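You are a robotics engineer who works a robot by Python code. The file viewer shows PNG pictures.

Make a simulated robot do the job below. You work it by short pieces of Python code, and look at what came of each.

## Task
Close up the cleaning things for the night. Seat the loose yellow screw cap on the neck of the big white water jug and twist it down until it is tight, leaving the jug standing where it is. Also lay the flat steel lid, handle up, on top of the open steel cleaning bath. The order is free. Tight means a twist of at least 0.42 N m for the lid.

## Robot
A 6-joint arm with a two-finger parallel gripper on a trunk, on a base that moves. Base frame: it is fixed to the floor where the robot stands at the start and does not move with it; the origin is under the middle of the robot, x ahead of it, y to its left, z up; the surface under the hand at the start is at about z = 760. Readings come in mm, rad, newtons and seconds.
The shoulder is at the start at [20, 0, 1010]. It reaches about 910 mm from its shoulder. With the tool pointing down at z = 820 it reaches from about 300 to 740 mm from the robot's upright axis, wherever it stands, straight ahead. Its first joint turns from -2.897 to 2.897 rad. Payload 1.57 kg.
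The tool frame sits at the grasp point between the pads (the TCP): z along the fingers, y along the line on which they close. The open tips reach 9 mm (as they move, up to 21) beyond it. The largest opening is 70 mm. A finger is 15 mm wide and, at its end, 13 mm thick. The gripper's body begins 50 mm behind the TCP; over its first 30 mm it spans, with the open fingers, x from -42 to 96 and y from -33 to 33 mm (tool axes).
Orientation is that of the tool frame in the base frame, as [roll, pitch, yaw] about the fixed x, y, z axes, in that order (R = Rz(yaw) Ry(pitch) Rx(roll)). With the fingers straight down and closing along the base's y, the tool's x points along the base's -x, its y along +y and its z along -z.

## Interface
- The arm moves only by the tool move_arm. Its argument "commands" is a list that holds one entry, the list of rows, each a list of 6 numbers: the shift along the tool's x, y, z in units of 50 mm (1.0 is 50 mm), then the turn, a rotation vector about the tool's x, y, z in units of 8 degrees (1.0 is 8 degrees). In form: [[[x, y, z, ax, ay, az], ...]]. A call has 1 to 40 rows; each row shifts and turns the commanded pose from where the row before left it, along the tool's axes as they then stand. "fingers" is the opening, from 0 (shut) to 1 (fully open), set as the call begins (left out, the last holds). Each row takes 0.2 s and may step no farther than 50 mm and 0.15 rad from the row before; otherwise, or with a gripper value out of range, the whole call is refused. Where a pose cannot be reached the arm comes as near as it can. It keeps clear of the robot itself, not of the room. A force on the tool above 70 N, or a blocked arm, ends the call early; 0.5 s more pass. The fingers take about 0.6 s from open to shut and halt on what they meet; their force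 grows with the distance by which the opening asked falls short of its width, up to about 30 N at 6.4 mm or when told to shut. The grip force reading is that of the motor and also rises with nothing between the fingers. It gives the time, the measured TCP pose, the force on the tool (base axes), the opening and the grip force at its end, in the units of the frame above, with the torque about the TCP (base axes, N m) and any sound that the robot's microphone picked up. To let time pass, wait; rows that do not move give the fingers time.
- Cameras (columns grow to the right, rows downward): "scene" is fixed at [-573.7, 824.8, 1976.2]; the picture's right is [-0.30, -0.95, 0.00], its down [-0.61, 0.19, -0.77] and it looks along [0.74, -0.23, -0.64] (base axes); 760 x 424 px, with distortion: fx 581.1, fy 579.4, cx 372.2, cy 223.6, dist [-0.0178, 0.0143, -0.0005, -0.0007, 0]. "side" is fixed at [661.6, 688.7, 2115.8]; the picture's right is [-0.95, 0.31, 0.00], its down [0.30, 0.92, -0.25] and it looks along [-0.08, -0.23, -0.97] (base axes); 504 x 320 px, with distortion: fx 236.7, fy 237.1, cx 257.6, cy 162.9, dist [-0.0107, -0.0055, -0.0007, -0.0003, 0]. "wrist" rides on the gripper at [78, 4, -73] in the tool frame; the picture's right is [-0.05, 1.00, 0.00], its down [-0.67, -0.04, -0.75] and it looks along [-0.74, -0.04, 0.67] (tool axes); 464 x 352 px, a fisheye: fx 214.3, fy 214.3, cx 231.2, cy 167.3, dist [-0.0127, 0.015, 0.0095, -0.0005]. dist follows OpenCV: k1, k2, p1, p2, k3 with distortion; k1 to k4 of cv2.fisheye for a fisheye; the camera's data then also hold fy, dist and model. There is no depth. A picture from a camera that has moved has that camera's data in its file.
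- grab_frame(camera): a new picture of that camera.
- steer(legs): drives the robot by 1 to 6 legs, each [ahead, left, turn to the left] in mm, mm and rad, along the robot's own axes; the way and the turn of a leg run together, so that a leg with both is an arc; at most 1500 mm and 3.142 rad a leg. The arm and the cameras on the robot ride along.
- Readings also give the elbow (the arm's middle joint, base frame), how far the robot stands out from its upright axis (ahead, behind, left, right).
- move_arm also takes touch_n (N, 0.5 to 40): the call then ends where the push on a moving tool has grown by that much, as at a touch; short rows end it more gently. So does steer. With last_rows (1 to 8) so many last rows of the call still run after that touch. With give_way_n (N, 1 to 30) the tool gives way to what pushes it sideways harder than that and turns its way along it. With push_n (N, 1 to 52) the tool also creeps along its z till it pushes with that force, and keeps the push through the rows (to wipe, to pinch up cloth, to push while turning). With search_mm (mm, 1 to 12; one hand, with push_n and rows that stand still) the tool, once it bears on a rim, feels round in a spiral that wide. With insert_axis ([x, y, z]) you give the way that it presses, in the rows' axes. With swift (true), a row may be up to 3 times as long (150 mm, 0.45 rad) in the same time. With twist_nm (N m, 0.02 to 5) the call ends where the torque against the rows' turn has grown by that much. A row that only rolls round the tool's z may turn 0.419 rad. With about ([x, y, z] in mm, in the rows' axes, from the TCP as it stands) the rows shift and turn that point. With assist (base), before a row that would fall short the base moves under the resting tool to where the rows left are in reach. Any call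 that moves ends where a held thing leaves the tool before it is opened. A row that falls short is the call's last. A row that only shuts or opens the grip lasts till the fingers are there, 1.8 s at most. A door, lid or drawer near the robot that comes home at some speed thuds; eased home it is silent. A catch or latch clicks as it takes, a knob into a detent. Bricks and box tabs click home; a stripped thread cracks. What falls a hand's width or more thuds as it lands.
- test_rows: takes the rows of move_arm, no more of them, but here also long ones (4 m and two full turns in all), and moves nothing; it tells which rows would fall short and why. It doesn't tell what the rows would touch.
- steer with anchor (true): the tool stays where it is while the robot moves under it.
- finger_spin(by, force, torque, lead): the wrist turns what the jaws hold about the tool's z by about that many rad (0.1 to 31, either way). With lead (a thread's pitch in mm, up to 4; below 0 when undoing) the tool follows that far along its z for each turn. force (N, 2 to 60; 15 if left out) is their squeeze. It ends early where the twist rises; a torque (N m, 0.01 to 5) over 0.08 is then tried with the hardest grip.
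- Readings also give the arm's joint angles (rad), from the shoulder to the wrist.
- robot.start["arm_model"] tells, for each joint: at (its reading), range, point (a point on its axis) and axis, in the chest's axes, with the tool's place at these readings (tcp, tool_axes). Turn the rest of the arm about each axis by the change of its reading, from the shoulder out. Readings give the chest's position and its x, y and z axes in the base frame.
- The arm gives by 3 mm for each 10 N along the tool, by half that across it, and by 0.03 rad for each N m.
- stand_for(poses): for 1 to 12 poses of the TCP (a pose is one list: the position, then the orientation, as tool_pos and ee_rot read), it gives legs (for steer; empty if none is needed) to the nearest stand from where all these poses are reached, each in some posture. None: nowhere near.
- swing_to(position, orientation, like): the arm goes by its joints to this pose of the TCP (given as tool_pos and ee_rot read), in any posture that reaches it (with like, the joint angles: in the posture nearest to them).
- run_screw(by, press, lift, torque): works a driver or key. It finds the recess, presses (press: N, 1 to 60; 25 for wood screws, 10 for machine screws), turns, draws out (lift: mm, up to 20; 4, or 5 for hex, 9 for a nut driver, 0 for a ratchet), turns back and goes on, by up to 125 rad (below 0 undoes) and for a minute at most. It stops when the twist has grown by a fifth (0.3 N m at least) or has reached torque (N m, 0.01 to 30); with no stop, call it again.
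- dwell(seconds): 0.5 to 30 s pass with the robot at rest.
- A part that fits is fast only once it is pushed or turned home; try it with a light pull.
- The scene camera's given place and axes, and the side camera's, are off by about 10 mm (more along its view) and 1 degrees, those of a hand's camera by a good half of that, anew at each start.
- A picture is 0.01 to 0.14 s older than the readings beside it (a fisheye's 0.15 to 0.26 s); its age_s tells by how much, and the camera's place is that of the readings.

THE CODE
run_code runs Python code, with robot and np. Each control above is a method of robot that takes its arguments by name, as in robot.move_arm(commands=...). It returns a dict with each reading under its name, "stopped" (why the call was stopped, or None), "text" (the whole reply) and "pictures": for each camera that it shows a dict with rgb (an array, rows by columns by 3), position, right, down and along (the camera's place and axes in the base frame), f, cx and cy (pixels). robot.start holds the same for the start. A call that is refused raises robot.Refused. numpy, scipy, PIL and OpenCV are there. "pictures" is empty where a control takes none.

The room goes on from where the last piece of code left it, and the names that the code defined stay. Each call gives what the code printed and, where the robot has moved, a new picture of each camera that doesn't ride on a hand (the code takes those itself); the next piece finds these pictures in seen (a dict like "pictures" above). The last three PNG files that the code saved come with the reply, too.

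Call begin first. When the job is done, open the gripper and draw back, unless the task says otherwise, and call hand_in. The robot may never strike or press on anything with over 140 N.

Request:
begin()

```text
The code runs in /workdir/runs/start0.
t: 0.0
tool_pos: [426.5, 108.3, 1226.6]
ee_rot: [-3.141, -0.002, -3.14]
contact_force: [-0.6, 1.1, -0.2]
wrist_torque: [0.01, 0.03, 0.0]
finger_gap: 69.9
grasp_force: 0.0
joint angles: [-0.26, 0.068, 0.0, 1.47, 0.0, 1.604, 0.26]
elbow: [81.2, 13.7, 1367.5]
robot x, y, heading: [-2.2, -3.8, 0.001]
stands out: [474.0, 325.0, 285.0, 285.0]
chest position: [1.0, 2.0, 1008.7]
chest axes: [[1.0, 0.0, -0.0009], [0.0, 1.0, -0.001], [0.0009, 0.001, 1.0]]
at 0 s; pictures: scene, side
```

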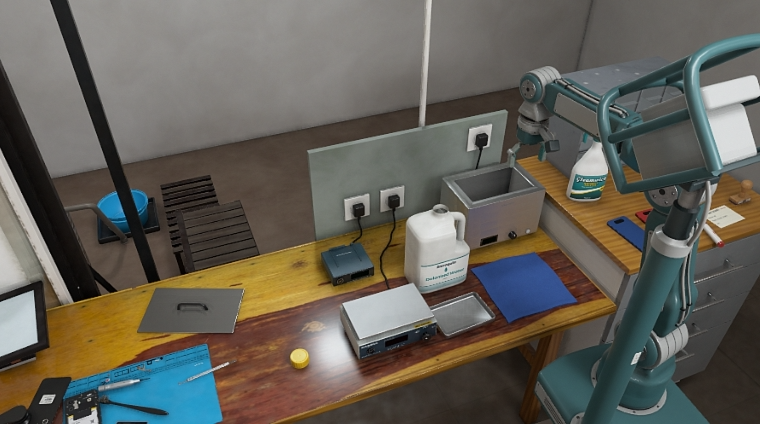

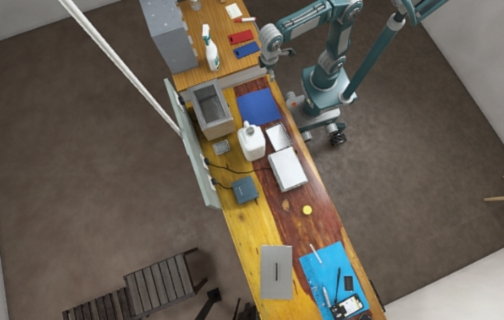

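```python
import pprint, os
from PIL import Image
s=robot.start
for k,v in s.items():
    if k=='pictures':
        for c,p in v.items():
            print(c,{kk:(vv if kk!='rgb' else vv.shape) for kk,vv in p.items()})
    else: print(k,v)
print(os.getcwd(), os.listdir('.'))
def save(p,name,scale=2,box=None):
    im=Image.fromarray(np.asarray(p['rgb'] if isinstance(p,dict) else p).astype(np.uint8))
    if box: im=im.crop(box)
    im=im.resize((int(im.width*scale),int(im.height*scale)),Image.LANCZOS)
    im.save(name)
save(s['pictures']['scene'],'a.png',2.4)
save(s['pictures']['side'],'b.png',4,(140,0,420,320))
w=robot.grab_frame(camera='wrist')
print(w.keys()); print(w['text'])
save(w['pictures']['wrist'],'c.png',3)
print({kk:(vv if kk!='rgb' else vv.shape) for kk,vv in w['pictures']['wrist'].items()})
```

```text
stopped None
text t: 0.0
tool_pos: [426.5, 108.3, 1226.6]
ee_rot: [-3.141, -0.002, -3.14]
contact_force: [-0.6, 1.1, -0.2]
wrist_torque: [0.01, 0.03, 0.0]
finger_gap: 69.9
grasp_force: 0.0
joint angles: [-0.26, 0.068, 0.0, 1.47, 0.0, 1.604, 0.26]
elbow: [81.2, 13.7, 1367.5]
robot x, y, heading: [-2.2, -3.8, 0.001]
stands out: [474.0, 325.0, 285.0, 285.0]
chest position: [1.0, 2.0, 1008.7]
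chest axes: [[1.0, 0.0, -0.0009], [0.0, 1.0, -0.001], [0.0009, 0.001, 1.0]]
t 0.0
tool_pos [426.5, 108.3, 1226.6]
ee_rot [-3.141, -0.002, -3.14]
contact_force [-0.6, 1.1, -0.2]
wrist_torque [0.01, 0.03, 0.0]
finger_gap 69.9
grasp_force 0.0
joint angles [-0.26, 0.068, 0.0, 1.47, 0.0, 1.604, 0.26]
elbow [81.2, 13.7, 1367.5]
robot x, y, heading [-2.2, -3.8, 0.001]
stands out [474.0, 325.0, 285.0, 285.0]
chest position [1.0, 2.0, 1008.7]
chest axes [[1.0, 0.0, -0.0009], [0.0, 1.0, -0.001], [0.0009, 0.001, 1.0]]
scene {'position': array([-573.7,  824.8, 1976.2]), 'right': array([-0.2972, -0.9548,  0.    ]), 'down': array([-0.6063,  0.1887, -0.7725]), 'along': array([ 0.7376, -0.2296, -0.635 ]), 'f': 581.1, 'cx': 372.2, 'cy': 223.6, 'fy': 579.4, 'dist': array([-0.0178,  0.0143, -0.0005, -0.0007,  0.    ]), 'model': 'radial', 'age_s': 0.104, 'rgb': (424, 760, 3)}
wrist {'position': array([ 348.2,  112.3, 1300.1]), 'right': array([ 0.0531,  0.9986, -0.0017]), 'down': array([ 0.6673, -0.0342,  0.7441]), 'along': array([ 0.743 , -0.0406, -0.6681]), 'f': 214.3, 'cx': 231.2, 'cy': 167.3, 'fy': 214.3, 'dist': array([-0.0127,  0.015 ,  0.0095, -0.0005]), 'model': 'fisheye', 'age_s': 0.237, 'rgb': (352, 464, 3)}
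side {'position': array([ 661.6,  688.7, 2115.8]), 'right': array([-0.951 ,  0.3093,  0.    ]), 'down': array([ 0.2999,  0.9219, -0.2455]), 'along': array([-0.0759, -0.2334, -0.9694]), 'f': 236.7, 'cx': 257.6, 'cy': 162.9, 'fy': 237.1, 'dist': array([-0.0107, -0.0055, -0.0007, -0.0003,  0.    ]), 'model': 'radial', 'age_s': 0.07, 'rgb': (320, 504, 3)}
arm_model {'at': [-0.25936, 0.06807, 0.0, 1.46904, 0.0, 1.60448, 0.25936], 'range': [[-2.86234, 2.86234], [-1.46608, 2.05949], [0.0, 0.0], [0.03491, 2.56563], [-2.86234, 2.86234], [-2.00713, 2.00713], [-3.00197, 3.00197]], 'point': [[19.2, -0.9, -166.4], [19.1, -1.1, 1.1], [26.1, 0.7, 109.5], [79.2, 14.6, 359.9], [188.6, 43.6, 401.9], [423.6, 105.9, 410.4], [423.7, 106.0, 340.4]], 'axis': [[0.0009, 0.001, -1.0], [-0.2564, 0.9666, 0.0008], [0.0, 0.0, 0.0], [-0.2564, 0.9666, 0.0008], [0.966, 0.2562, 0.0348], [-0.2564, 0.9666, 0.0008], [0.0009, 0.001, -1.0]], 'slides': [False, False, False, False, False, False, False], 'tcp': [423.8, 106.1, 219.3], 'tool_axes': [[-1.0, 0.0, -0.0009], [0.0, 1.0, 0.001], [0.0009, 0.001, -1.0]]}
/workdir/runs/start0 ['now.json', '.link', '.new', '.mark', '.shown', 'printed.txt', 'pics']
dict_keys(['stopped', 'text', 'taken', 'pictures'])
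taken
{'position': array([ 348.2,  112.3, 1300.1]), 'right': array([ 0.0531,  0.9986, -0.0017]), 'down': array([ 0.6673, -0.0342,  0.7441]), 'along': array([ 0.743 , -0.0406, -0.6681]), 'f': 214.3, 'cx': 231.2, 'cy': 167.3, 'fy': 214.3, 'dist': array([-0.0127,  0.015 ,  0.0095, -0.0005]), 'model': 'fisheye', 'age_s': 0.237, 'rgb': (352, 464, 3)}
at 0 s; pictures: a.png, b.png, c.png
```

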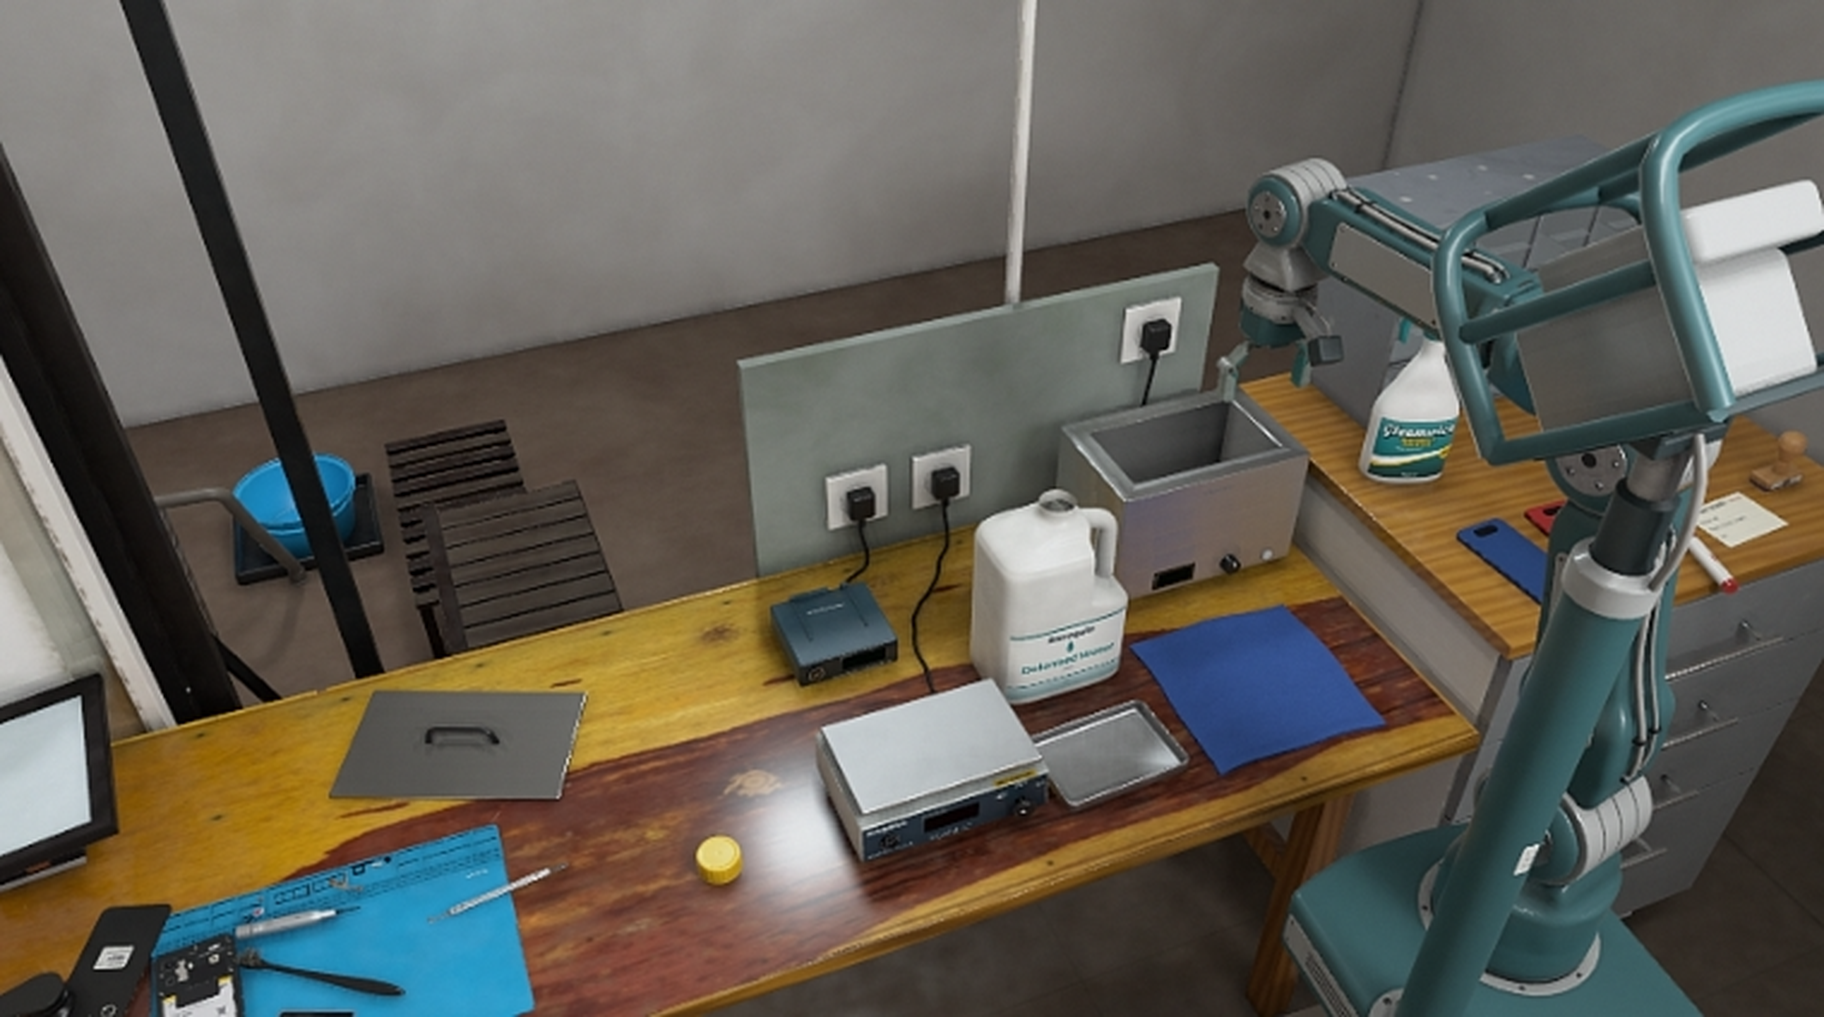

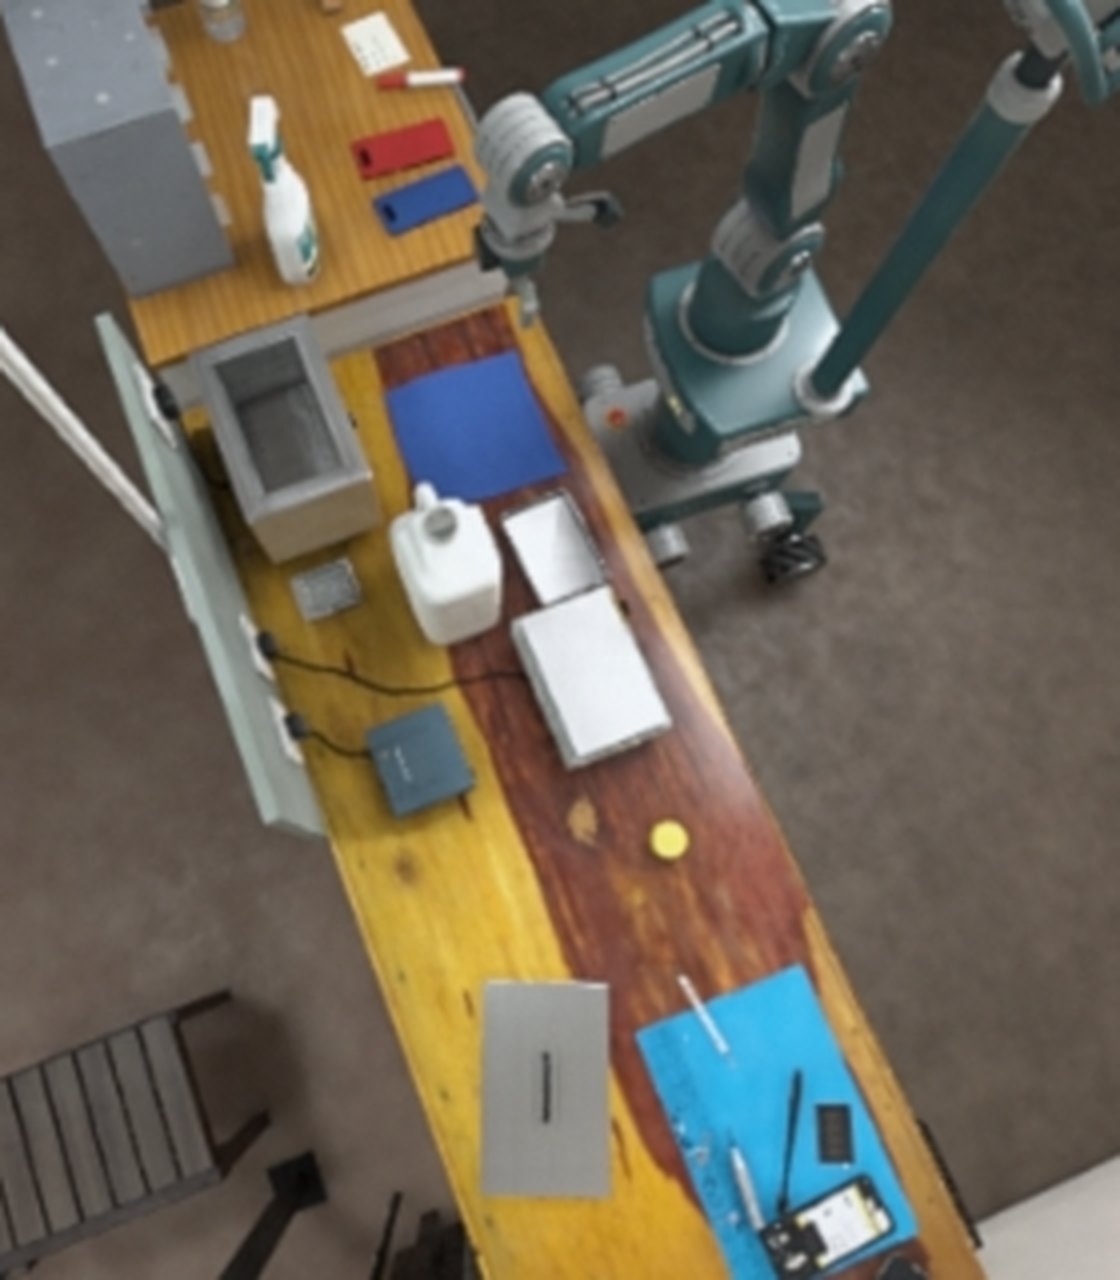

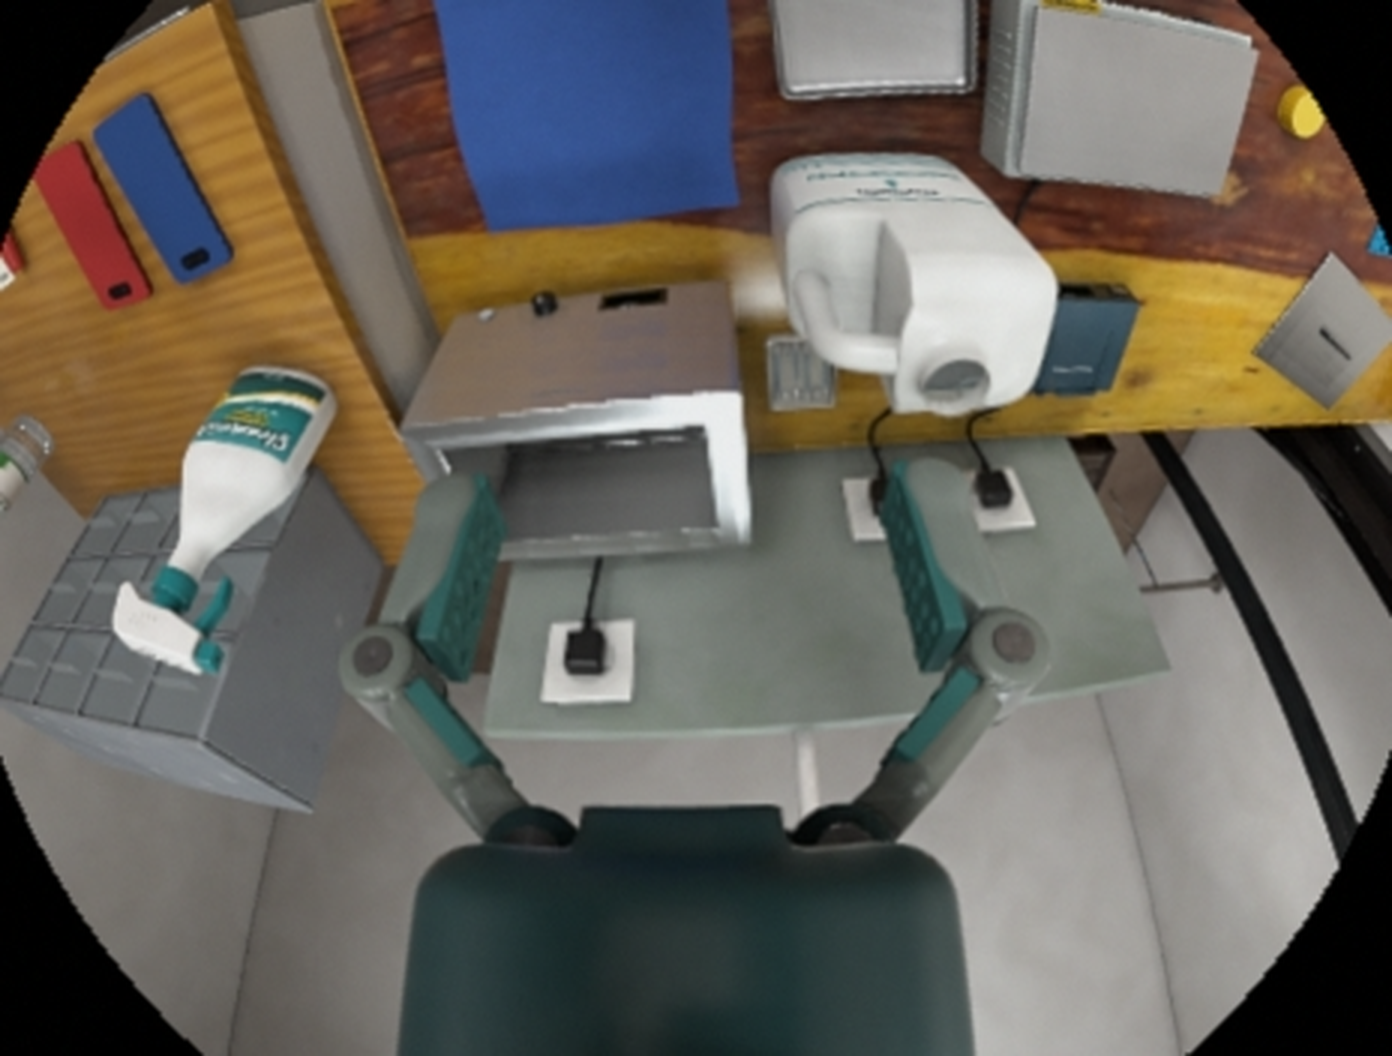

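```python
import cv2
from scipy.spatial.transform import Rotation as Rot
np.set_printoptions(precision=2,suppress=True,linewidth=150)
def KD(p):
    return np.array([[p['f'],0,p['cx']],[0,p.get('fy',p['f']),p['cy']],[0,0,1.]]), np.array(p['dist'],float)
def camR(p):
    R=np.array([p['right'],p['down'],p['along']],float).T
    U,_,Vt=np.linalg.svd(R); return U@Vt
def ray(p,uv):
    K,D=KD(p); pts=np.array(uv,float).reshape(-1,1,2)
    if p['model']=='fisheye':
        x=(pts[:,0,0]-K[0,2])/K[0,0]; y=(pts[:,0,1]-K[1,2])/K[1,1]
        td=np.hypot(x,y); t=td.copy()
        for _ in range(20):
            f=t*(1+D[0]*t**2+D[1]*t**4+D[2]*t**6+D[3]*t**8)-td
            df=1+3*D[0]*t**2+5*D[1]*t**4+7*D[2]*t**6+9*D[3]*t**8
            t-=f/df
        sc=np.sin(t)/np.maximum(td,1e-9)
        d=np.stack([x*sc,y*sc,np.cos(t)],1)
    else:
        n=cv2.undistortPoints(pts,K,D)[:,0]
        d=np.c_[n,np.ones(len(n))]; d/=np.linalg.norm(d,axis=1)[:,None]
    d=d@camR(p).T
    return d[0] if np.ndim(uv)==1 else d
def proj(p,X):
    K,D=KD(p); X2=np.array(X,float).reshape(-1,3)
    c=(X2-p['position'])@camR(p)
    if p['model']=='fisheye':
        r=np.hypot(c[:,0],c[:,1]); t=np.arctan2(r,c[:,2])
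        td=t*(1+D[0]*t**2+D[1]*t**4+D[2]*t**6+D[3]*t**8)
        uv=np.stack([K[0,0]*td*c[:,0]/np.maximum(r,1e-9)+K[0,2],K[1,1]*td*c[:,1]/np.maximum(r,1e-9)+K[1,2]],1)
    else:
        uv=cv2.projectPoints(c,np.zeros(3),np.zeros(3),K,D)[0][:,0]
    return uv[0] if np.ndim(X)==1 else uv
def onz(p,uv,z):
    d=ray(p,uv); o=np.array(p['position'])
    if d.ndim==1: return o+d*(z-o[2])/d[2]
    return o+d*((z-o[2])/d[:,2])[:,None]
def tri(obs):
    A=np.zeros((3,3));b=np.zeros(3)
    for p,uv in obs:
        d=ray(p,uv);M=np.eye(3)-np.outer(d,d);A+=M;b+=M@p['position']
    X=np.linalg.solve(A,b)
    return X,[np.round(proj(p,X)-uv,1).tolist() for p,uv in obs]
P0=s['pictures']; W0=w['pictures']['wrist']
sc=lambda u,v:(P0['scene'],np.array([(u+.5)/2.4-.5,(v+.5)/2.4-.5]))
sd=lambda u,v:(P0['side'],np.array([(u+.5)/4-.5+140,(v+.5)/4-.5]))
wr=lambda u,v:(W0,np.array([(u+.5)/3-.5,(v+.5)/3-.5]))
print('neck',tri([sc(1057,500),sd(440,521),wr(955,380)]))
print('cap',tri([sc(718,853),sd(669,840),wr(1305,112)]))
print('lid handle',tri([sc(462,729),sd(546,1088),wr(1336,345)]))
for n,o in dict(b1=[sc(1126,497),sd(368,472),wr(742,393)],b2=[sc(1308,452),sd(306,315),wr(402,432)],b3=[sc(1060,427),sd(247,516),wr(750,543)],b4=[sc(1235,388),sd(186,357)],
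  l1=[sc(587,692),sd(486,982),wr(1256,353)],l2=[sc(560,798),sd(607,984),wr(1333,255)],l3=[sc(331,796),sd(609,1197)],l4=[sc(374,690),sd(482,1195),wr(1329,407)],
  tab=[sc(1479,738),sd(527,297)], cloth=[sc(1132,648),wr(738,205)],cloth2=[sc(1283,605),sd(386,391),wr(490,230)]).items():
    print(n,tri(o))
```

```text
neck (array([ 567.11,  259.5 , 1006.39]), [[5.5, -2.4], [-0.6, 2.6], [2.6, -2.6]])
cap (array([383.07, 716.17, 764.95]), [[3.4, -2.2], [-0.5, 2.1], [0.5, -2.9]])
lid handle (array([653.32, 966.47, 763.24]), [[3.4, -2.5], [-0.8, 2.2], [0.8, -2.9]])
b1 (array([630.47, 135.42, 936.98]), [[5.5, -2.7], [-0.3, 2.5], [2.3, -2.1]])
b2 (array([ 642.74, -122.72,  943.65]), [[5.4, -3.2], [-0.0, 1.4], [4.3, -2.3]])
b3 (array([802.74, 145.96, 932.95]), [[6.5, -3.5], [-0.4, 2.8], [2.9, -2.7]])
b4 (array([ 819.11, -111.29,  929.65]), [[3.9, -2.3], [0.6, 2.7]])
l1 (array([686.42, 816.96, 752.29]), [[3.1, -3.5], [-0.6, 2.2], [0.5, -3.5]])
l2 (array([529.48, 870.92, 752.  ]), [[2.6, -4.1], [-0.5, 2.2], [0.1, -4.1]])
l3 (array([ 610.38, 1123.14,  734.78]), [[2.8, 0.0], [0.4, 1.5]])
l4 (array([ 773.8 , 1068.08,  745.55]), [[3.2, -3.2], [-0.5, 2.4], [0.5, -3.0]])
tab (array([ 285.53, -173.08,  755.57]), [[2.7, -1.3], [0.1, 1.3]])
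cloth (array([580.39, 140.86, 715.91]), [[0.3, 0.2], [0.3, 0.3]])
cloth2 (array([559.14, -76.08, 763.44]), [[5.4, -2.7], [-0.5, 1.6], [3.1, -2.2]])
at 0 s; pictures: none, as the robot has not moved
```

```python
import pickle,time
last=dict(s)
def pose(r=None):
    r=r or last
    return np.array(r['tool_pos'],float), Rot.from_euler('xyz',r['ee_rot']).as_matrix()
RD=np.diag([-1.,1,-1])
def Rd(yaw=0,tilt=0,roll=0):
    # yaw about base z (deg, ccw from above); tilt about tool y (+ => camera looks more downward)
    return Rot.from_euler('z',yaw,degrees=True).as_matrix()@RD@Rot.from_euler('y',tilt,degrees=True).as_matrix()@Rot.from_euler('x',roll,degrees=True).as_matrix()
def rows_between(p0,R0,p1,R1,step=40,astep=0.12):
    rv=Rot.from_matrix(R0.T@R1).as_rotvec()
    n=int(max(1,np.ceil(np.linalg.norm(p1-p0)/step),np.ceil(np.linalg.norm(rv)/astep)))
    rows=[];R=R0.copy();dR=Rot.from_rotvec(rv/n).as_matrix()
    for i in range(n):
        rows.append(list(R.T@((p1-p0)/n)/50)+list(np.degrees(rv/n)/8)); R=R@dR
    return [[float(x) for x in r] for r in rows]
def show(r):
    print('t',r.get('t'),'pos',r['tool_pos'],'rot',r['ee_rot'],'F',r['contact_force'],'T',r['wrist_torque'],'gap',r['finger_gap'],'gf',r['grasp_force'],'stop',r['stopped'])
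def mv(rows,quiet=False,**k):
    global last
    r=robot.move_arm(commands=[rows],**k); last=r
    if not quiet: show(r)
    return r
def goto(p1,R1=None,step=40,astep=0.12,settle=1,**k):
    p0,R0=pose()
    if R1 is None: R1=R0
    rows=rows_between(p0,R0,np.array(p1,float),R1,step,astep)
    while len(rows)+settle>40:
        r=mv(rows[:30],**k); rows=rows[30:]
        if r['stopped']: return r
    return mv(rows+[[0]*6]*settle,**k)
def test(p1,R1):
    p0,R0=pose()
    r=robot.test_rows(commands=[rows_between(p0,R0,np.array(p1,float),R1,50,0.14)[:40]])
    return r['text']
views={}
def snap(name,scale=3,wait=True):
    global last
    if wait: last=robot.dwell(seconds=0.5)
    p=dict(robot.grab_frame(camera='wrist')['pictures']['wrist'])
    p['tp'],p['tR']=pose(); p['base']=last['robot x, y, heading']; p['gap']=last['finger_gap']
    views[name]=p
    save(p,name+'.png',scale)
    return p
print(Rd(0,25)[:,2])
for P,R in [((500,108,1226),Rd(0,25)),((560,260,1200),Rd(0,25)),((560,260,1200),Rd(60,25)),((560,260,1200),Rd(-60,25)),((700,10,1150),Rd(0,0)),((725,10,970),Rd(0,0)),((725,10,970),Rd(90,0))]:
    print(P,test(P,R))
```

```text
[-0.42  0.   -0.91]
(500, 108, 1226) would fall short: row 4 (row 4: joint 5 at its end (1 is at the shoulder); short by 19.0 mm and 0.105 rad; no clear posture reaches the last pose from here; it does with the base 100.0 mm ahead and 0.0 to the left; it does with the tool turned by [0.175, -0.192, -0.07] rad about the base axes; with assist the robot looks for a place from which the rows are in reach)
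(560, 260, 1200) would fall short: row 4, 5 (row 4: joint 5 at its end (1 is at the shoulder); short by 35.0 mm and 0.07 rad; no clear posture reaches the last pose from here; it does with the base 200.0 mm ahead and 0.0 to the left; with assist the robot looks for a place from which the rows are in reach)
(560, 260, 1200) would fall short: row 6, 7, 8, 9 (row 6: joint 5 at its end (1 is at the shoulder); short by 8.0 mm and 0.035 rad; no clear posture reaches the last pose from here; it does with the base 200.0 mm ahead and 0.0 to the left; with assist the robot looks for a place from which the rows are in reach)
(560, 260, 1200) every row is in reach
(700, 10, 1150) would fall short: row 7 (row 7: the arm is stretched; short by 45.0 mm and 0.0 rad; no clear posture reaches the last pose from here; it does with the base 100.0 mm ahead and 0.0 to the left; it does with the tool turned by [0.0, -0.524, 0.0] rad about the base axes; with assist the robot looks for a place from which the rows are in reach)
(725, 10, 970) every row is in reach
(725, 10, 970) every row is in reach
at 0 s; pictures: scene, side
```

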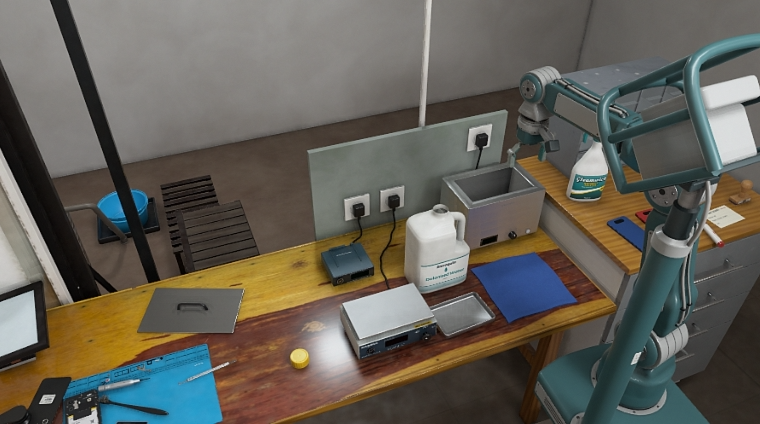

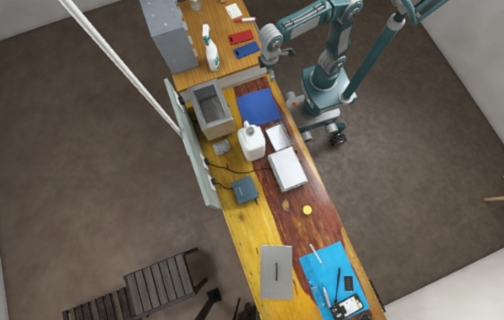

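```python
snap('v0',wait=True)
goto((540,260,1130),Rd(0,0)); snap('v1')
goto((567,260,1130),Rd(-60,10)); snap('v2')
goto((567,260,1130),Rd(-120,10)); snap('v3')
print(last['text'])
```

```text
t 2.4 pos [540.9, 260.8, 1128.5] rot [-3.141, -0.002, -3.14] F [0.5, 0.6, -0.1] T [-0.03, -0.01, 0.02] gap 69.9 gf 0.1 stop None
t 6.1 pos [566.0, 258.0, 1132.2] rot [-3.14, -0.173, 2.094] F [0.1, -0.3, -0.4] T [0.0, -0.01, -0.01] gap 69.9 gf 0.1 stop None
t 8.8 pos [566.2, 259.4, 1129.8] rot [-3.139, -0.183, 1.041] F [-0.2, -0.5, -0.3] T [-0.01, 0.0, 0.0] gap 69.9 gf 0.0 stop None
t: 9.3
tool_pos: [566.2, 259.3, 1129.8]
ee_rot: [-3.138, -0.181, 1.043]
contact_force: [1.0, 0.0, 0.1]
mean force: [0.06, -0.08, -0.31]
wrist_torque: [0.01, 0.02, -0.01]
finger_gap: 69.9
grasp_force: 0.0
joint angles: [-0.408, 0.532, 0.0, 1.094, 0.113, 1.37, 2.491]
elbow: [217.5, 86.6, 1302.8]
robot x, y, heading: [-2.2, -3.8, 0.001]
stands out: [627.0, 325.0, 340.0, 285.0]
chest position: [1.1, 2.6, 1009.2]
chest axes: [[1.0, 0.0, -0.0014], [0.0, 1.0, -0.0016], [0.0014, 0.0016, 1.0]]
at 9 s; pictures: scene, side, v1.png, v2.png, v3.png
```

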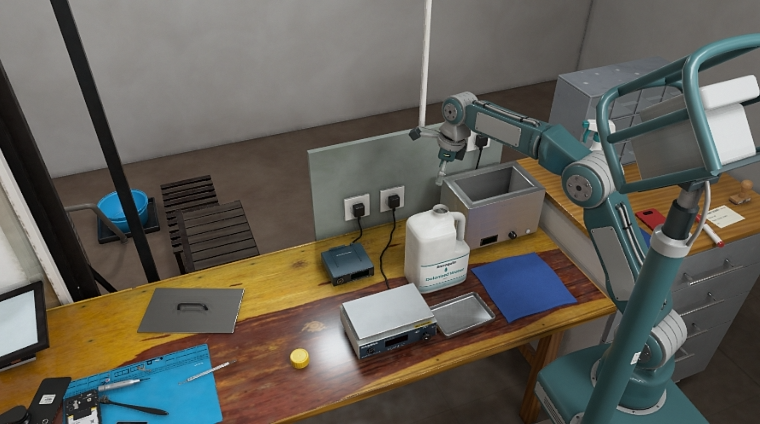

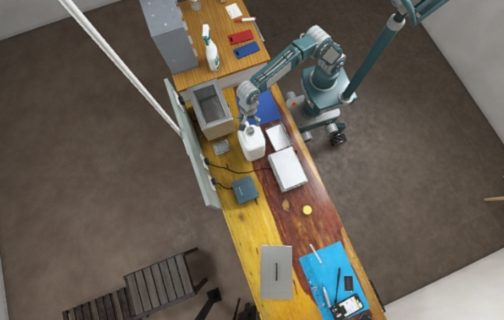

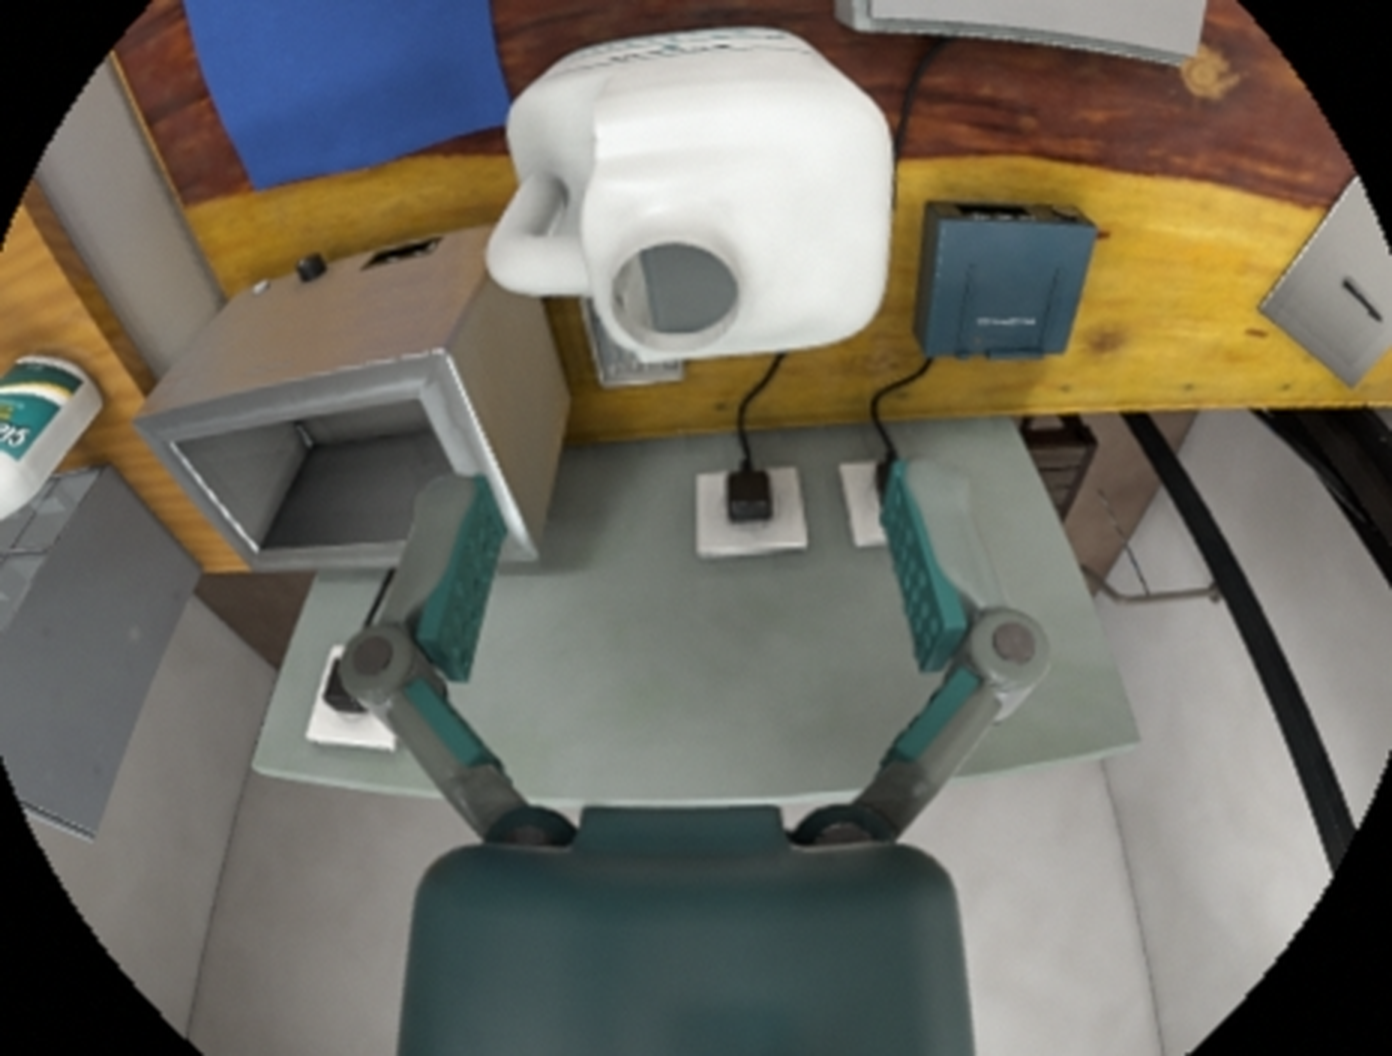

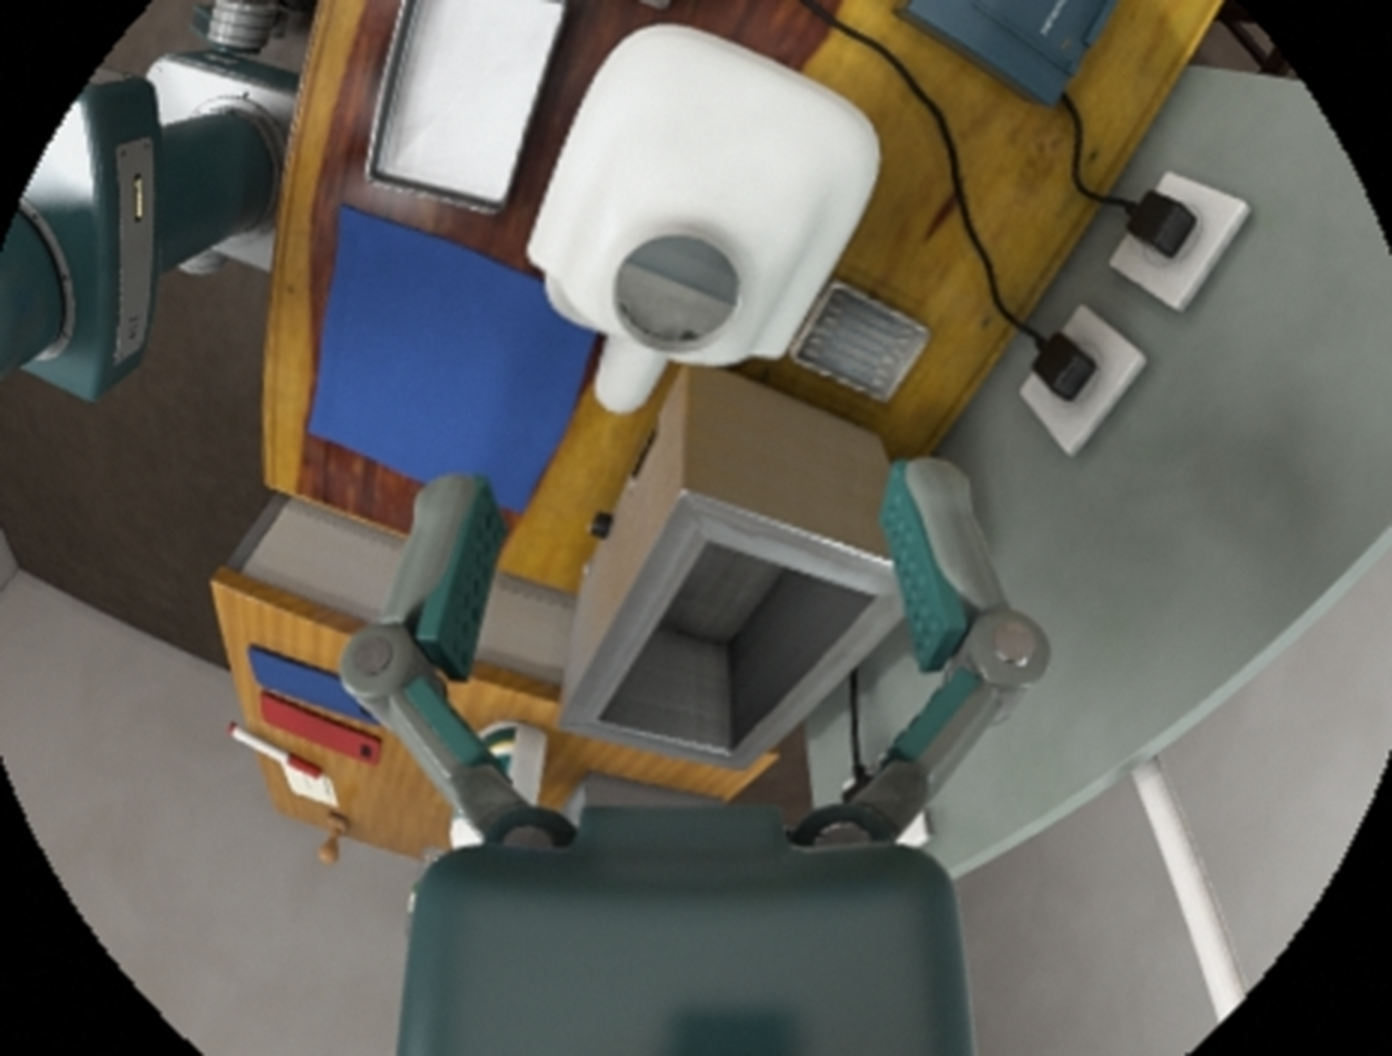

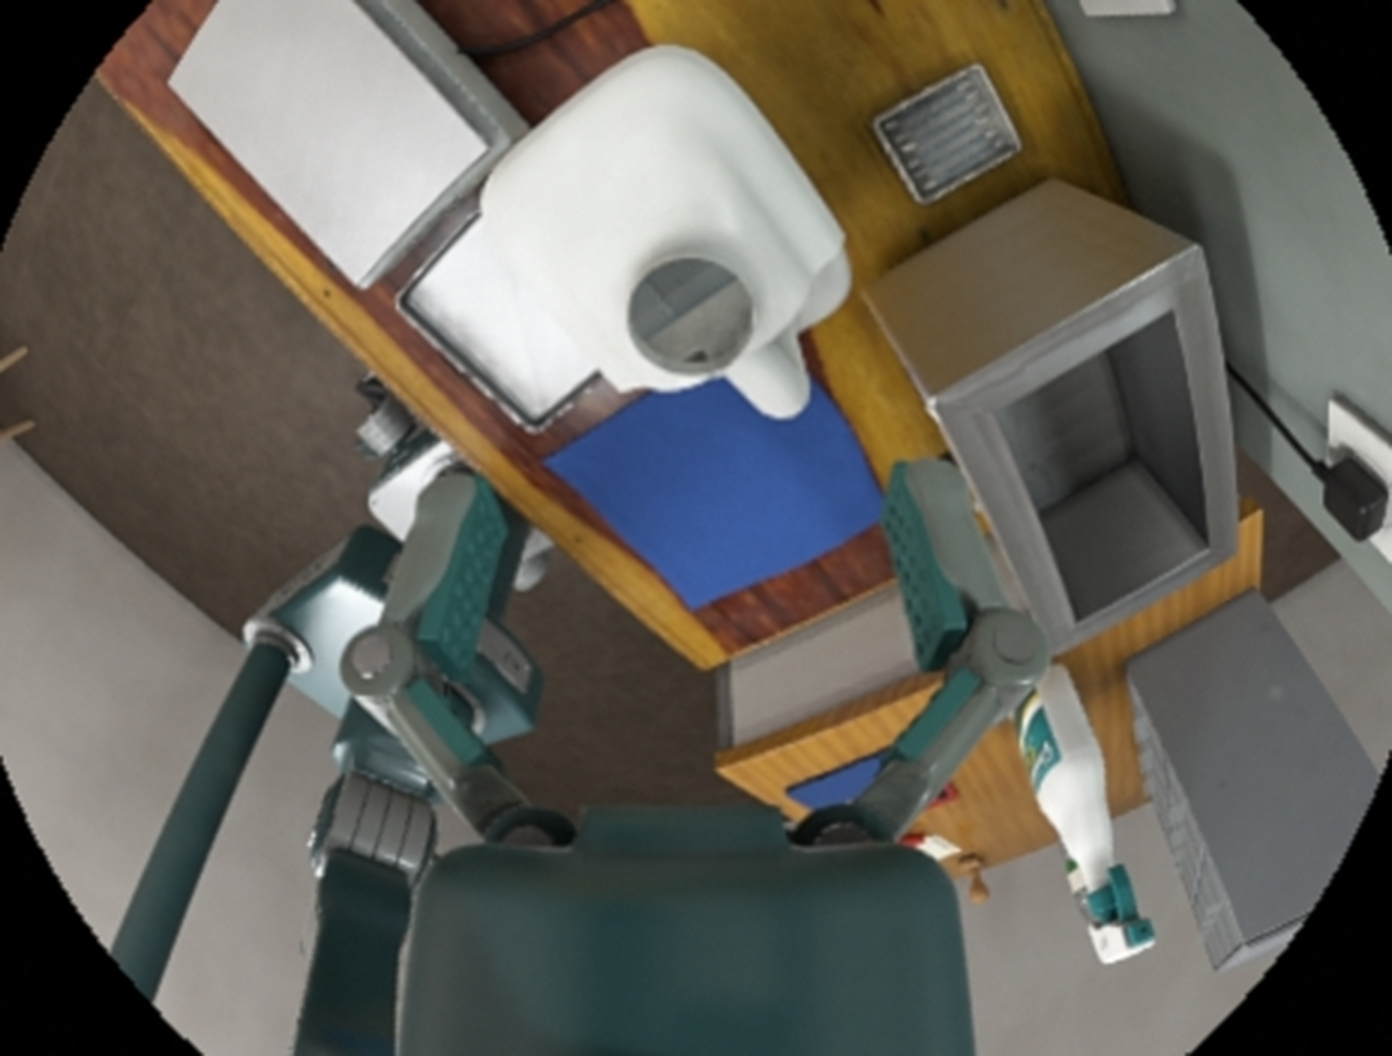

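```python
goto((567,260,1130),Rd(-30,10)); snap('v4')
goto((567,260,1130),Rd(30,0)); snap('v5')
goto((567,260,1130),Rd(90,0)); snap('v6')
goto((567,260,1130),Rd(150,0)); snap('v7')
```

```text
t 12.6 pos [569.3, 259.9, 1129.7] rot [-3.138, -0.173, 2.615] F [0.3, 0.6, -1.1] T [-0.01, 0.0, 0.03] gap 69.9 gf 0.0 stop None
t 15.4 pos [566.1, 262.5, 1131.4] rot [-3.137, 0.0, -2.613] F [-0.4, 0.5, -0.3] T [0.01, 0.0, -0.01] gap 69.9 gf 0.1 stop None
t 18.1 pos [566.8, 258.7, 1128.7] rot [-3.137, 0.004, -1.569] F [-0.1, 1.1, -0.5] T [-0.01, -0.01, 0.01] gap 69.9 gf 0.1 stop None
t 21.1 pos [567.4, 260.1, 1130.5] rot [3.137, 0.0, -0.524] F [-0.3, 0.6, 0.0] T [0.02, 0.02, -0.04] gap 69.9 gf 0.0 stop None
at 22 s; pictures: scene, side, v5.png, v6.png, v7.png
```

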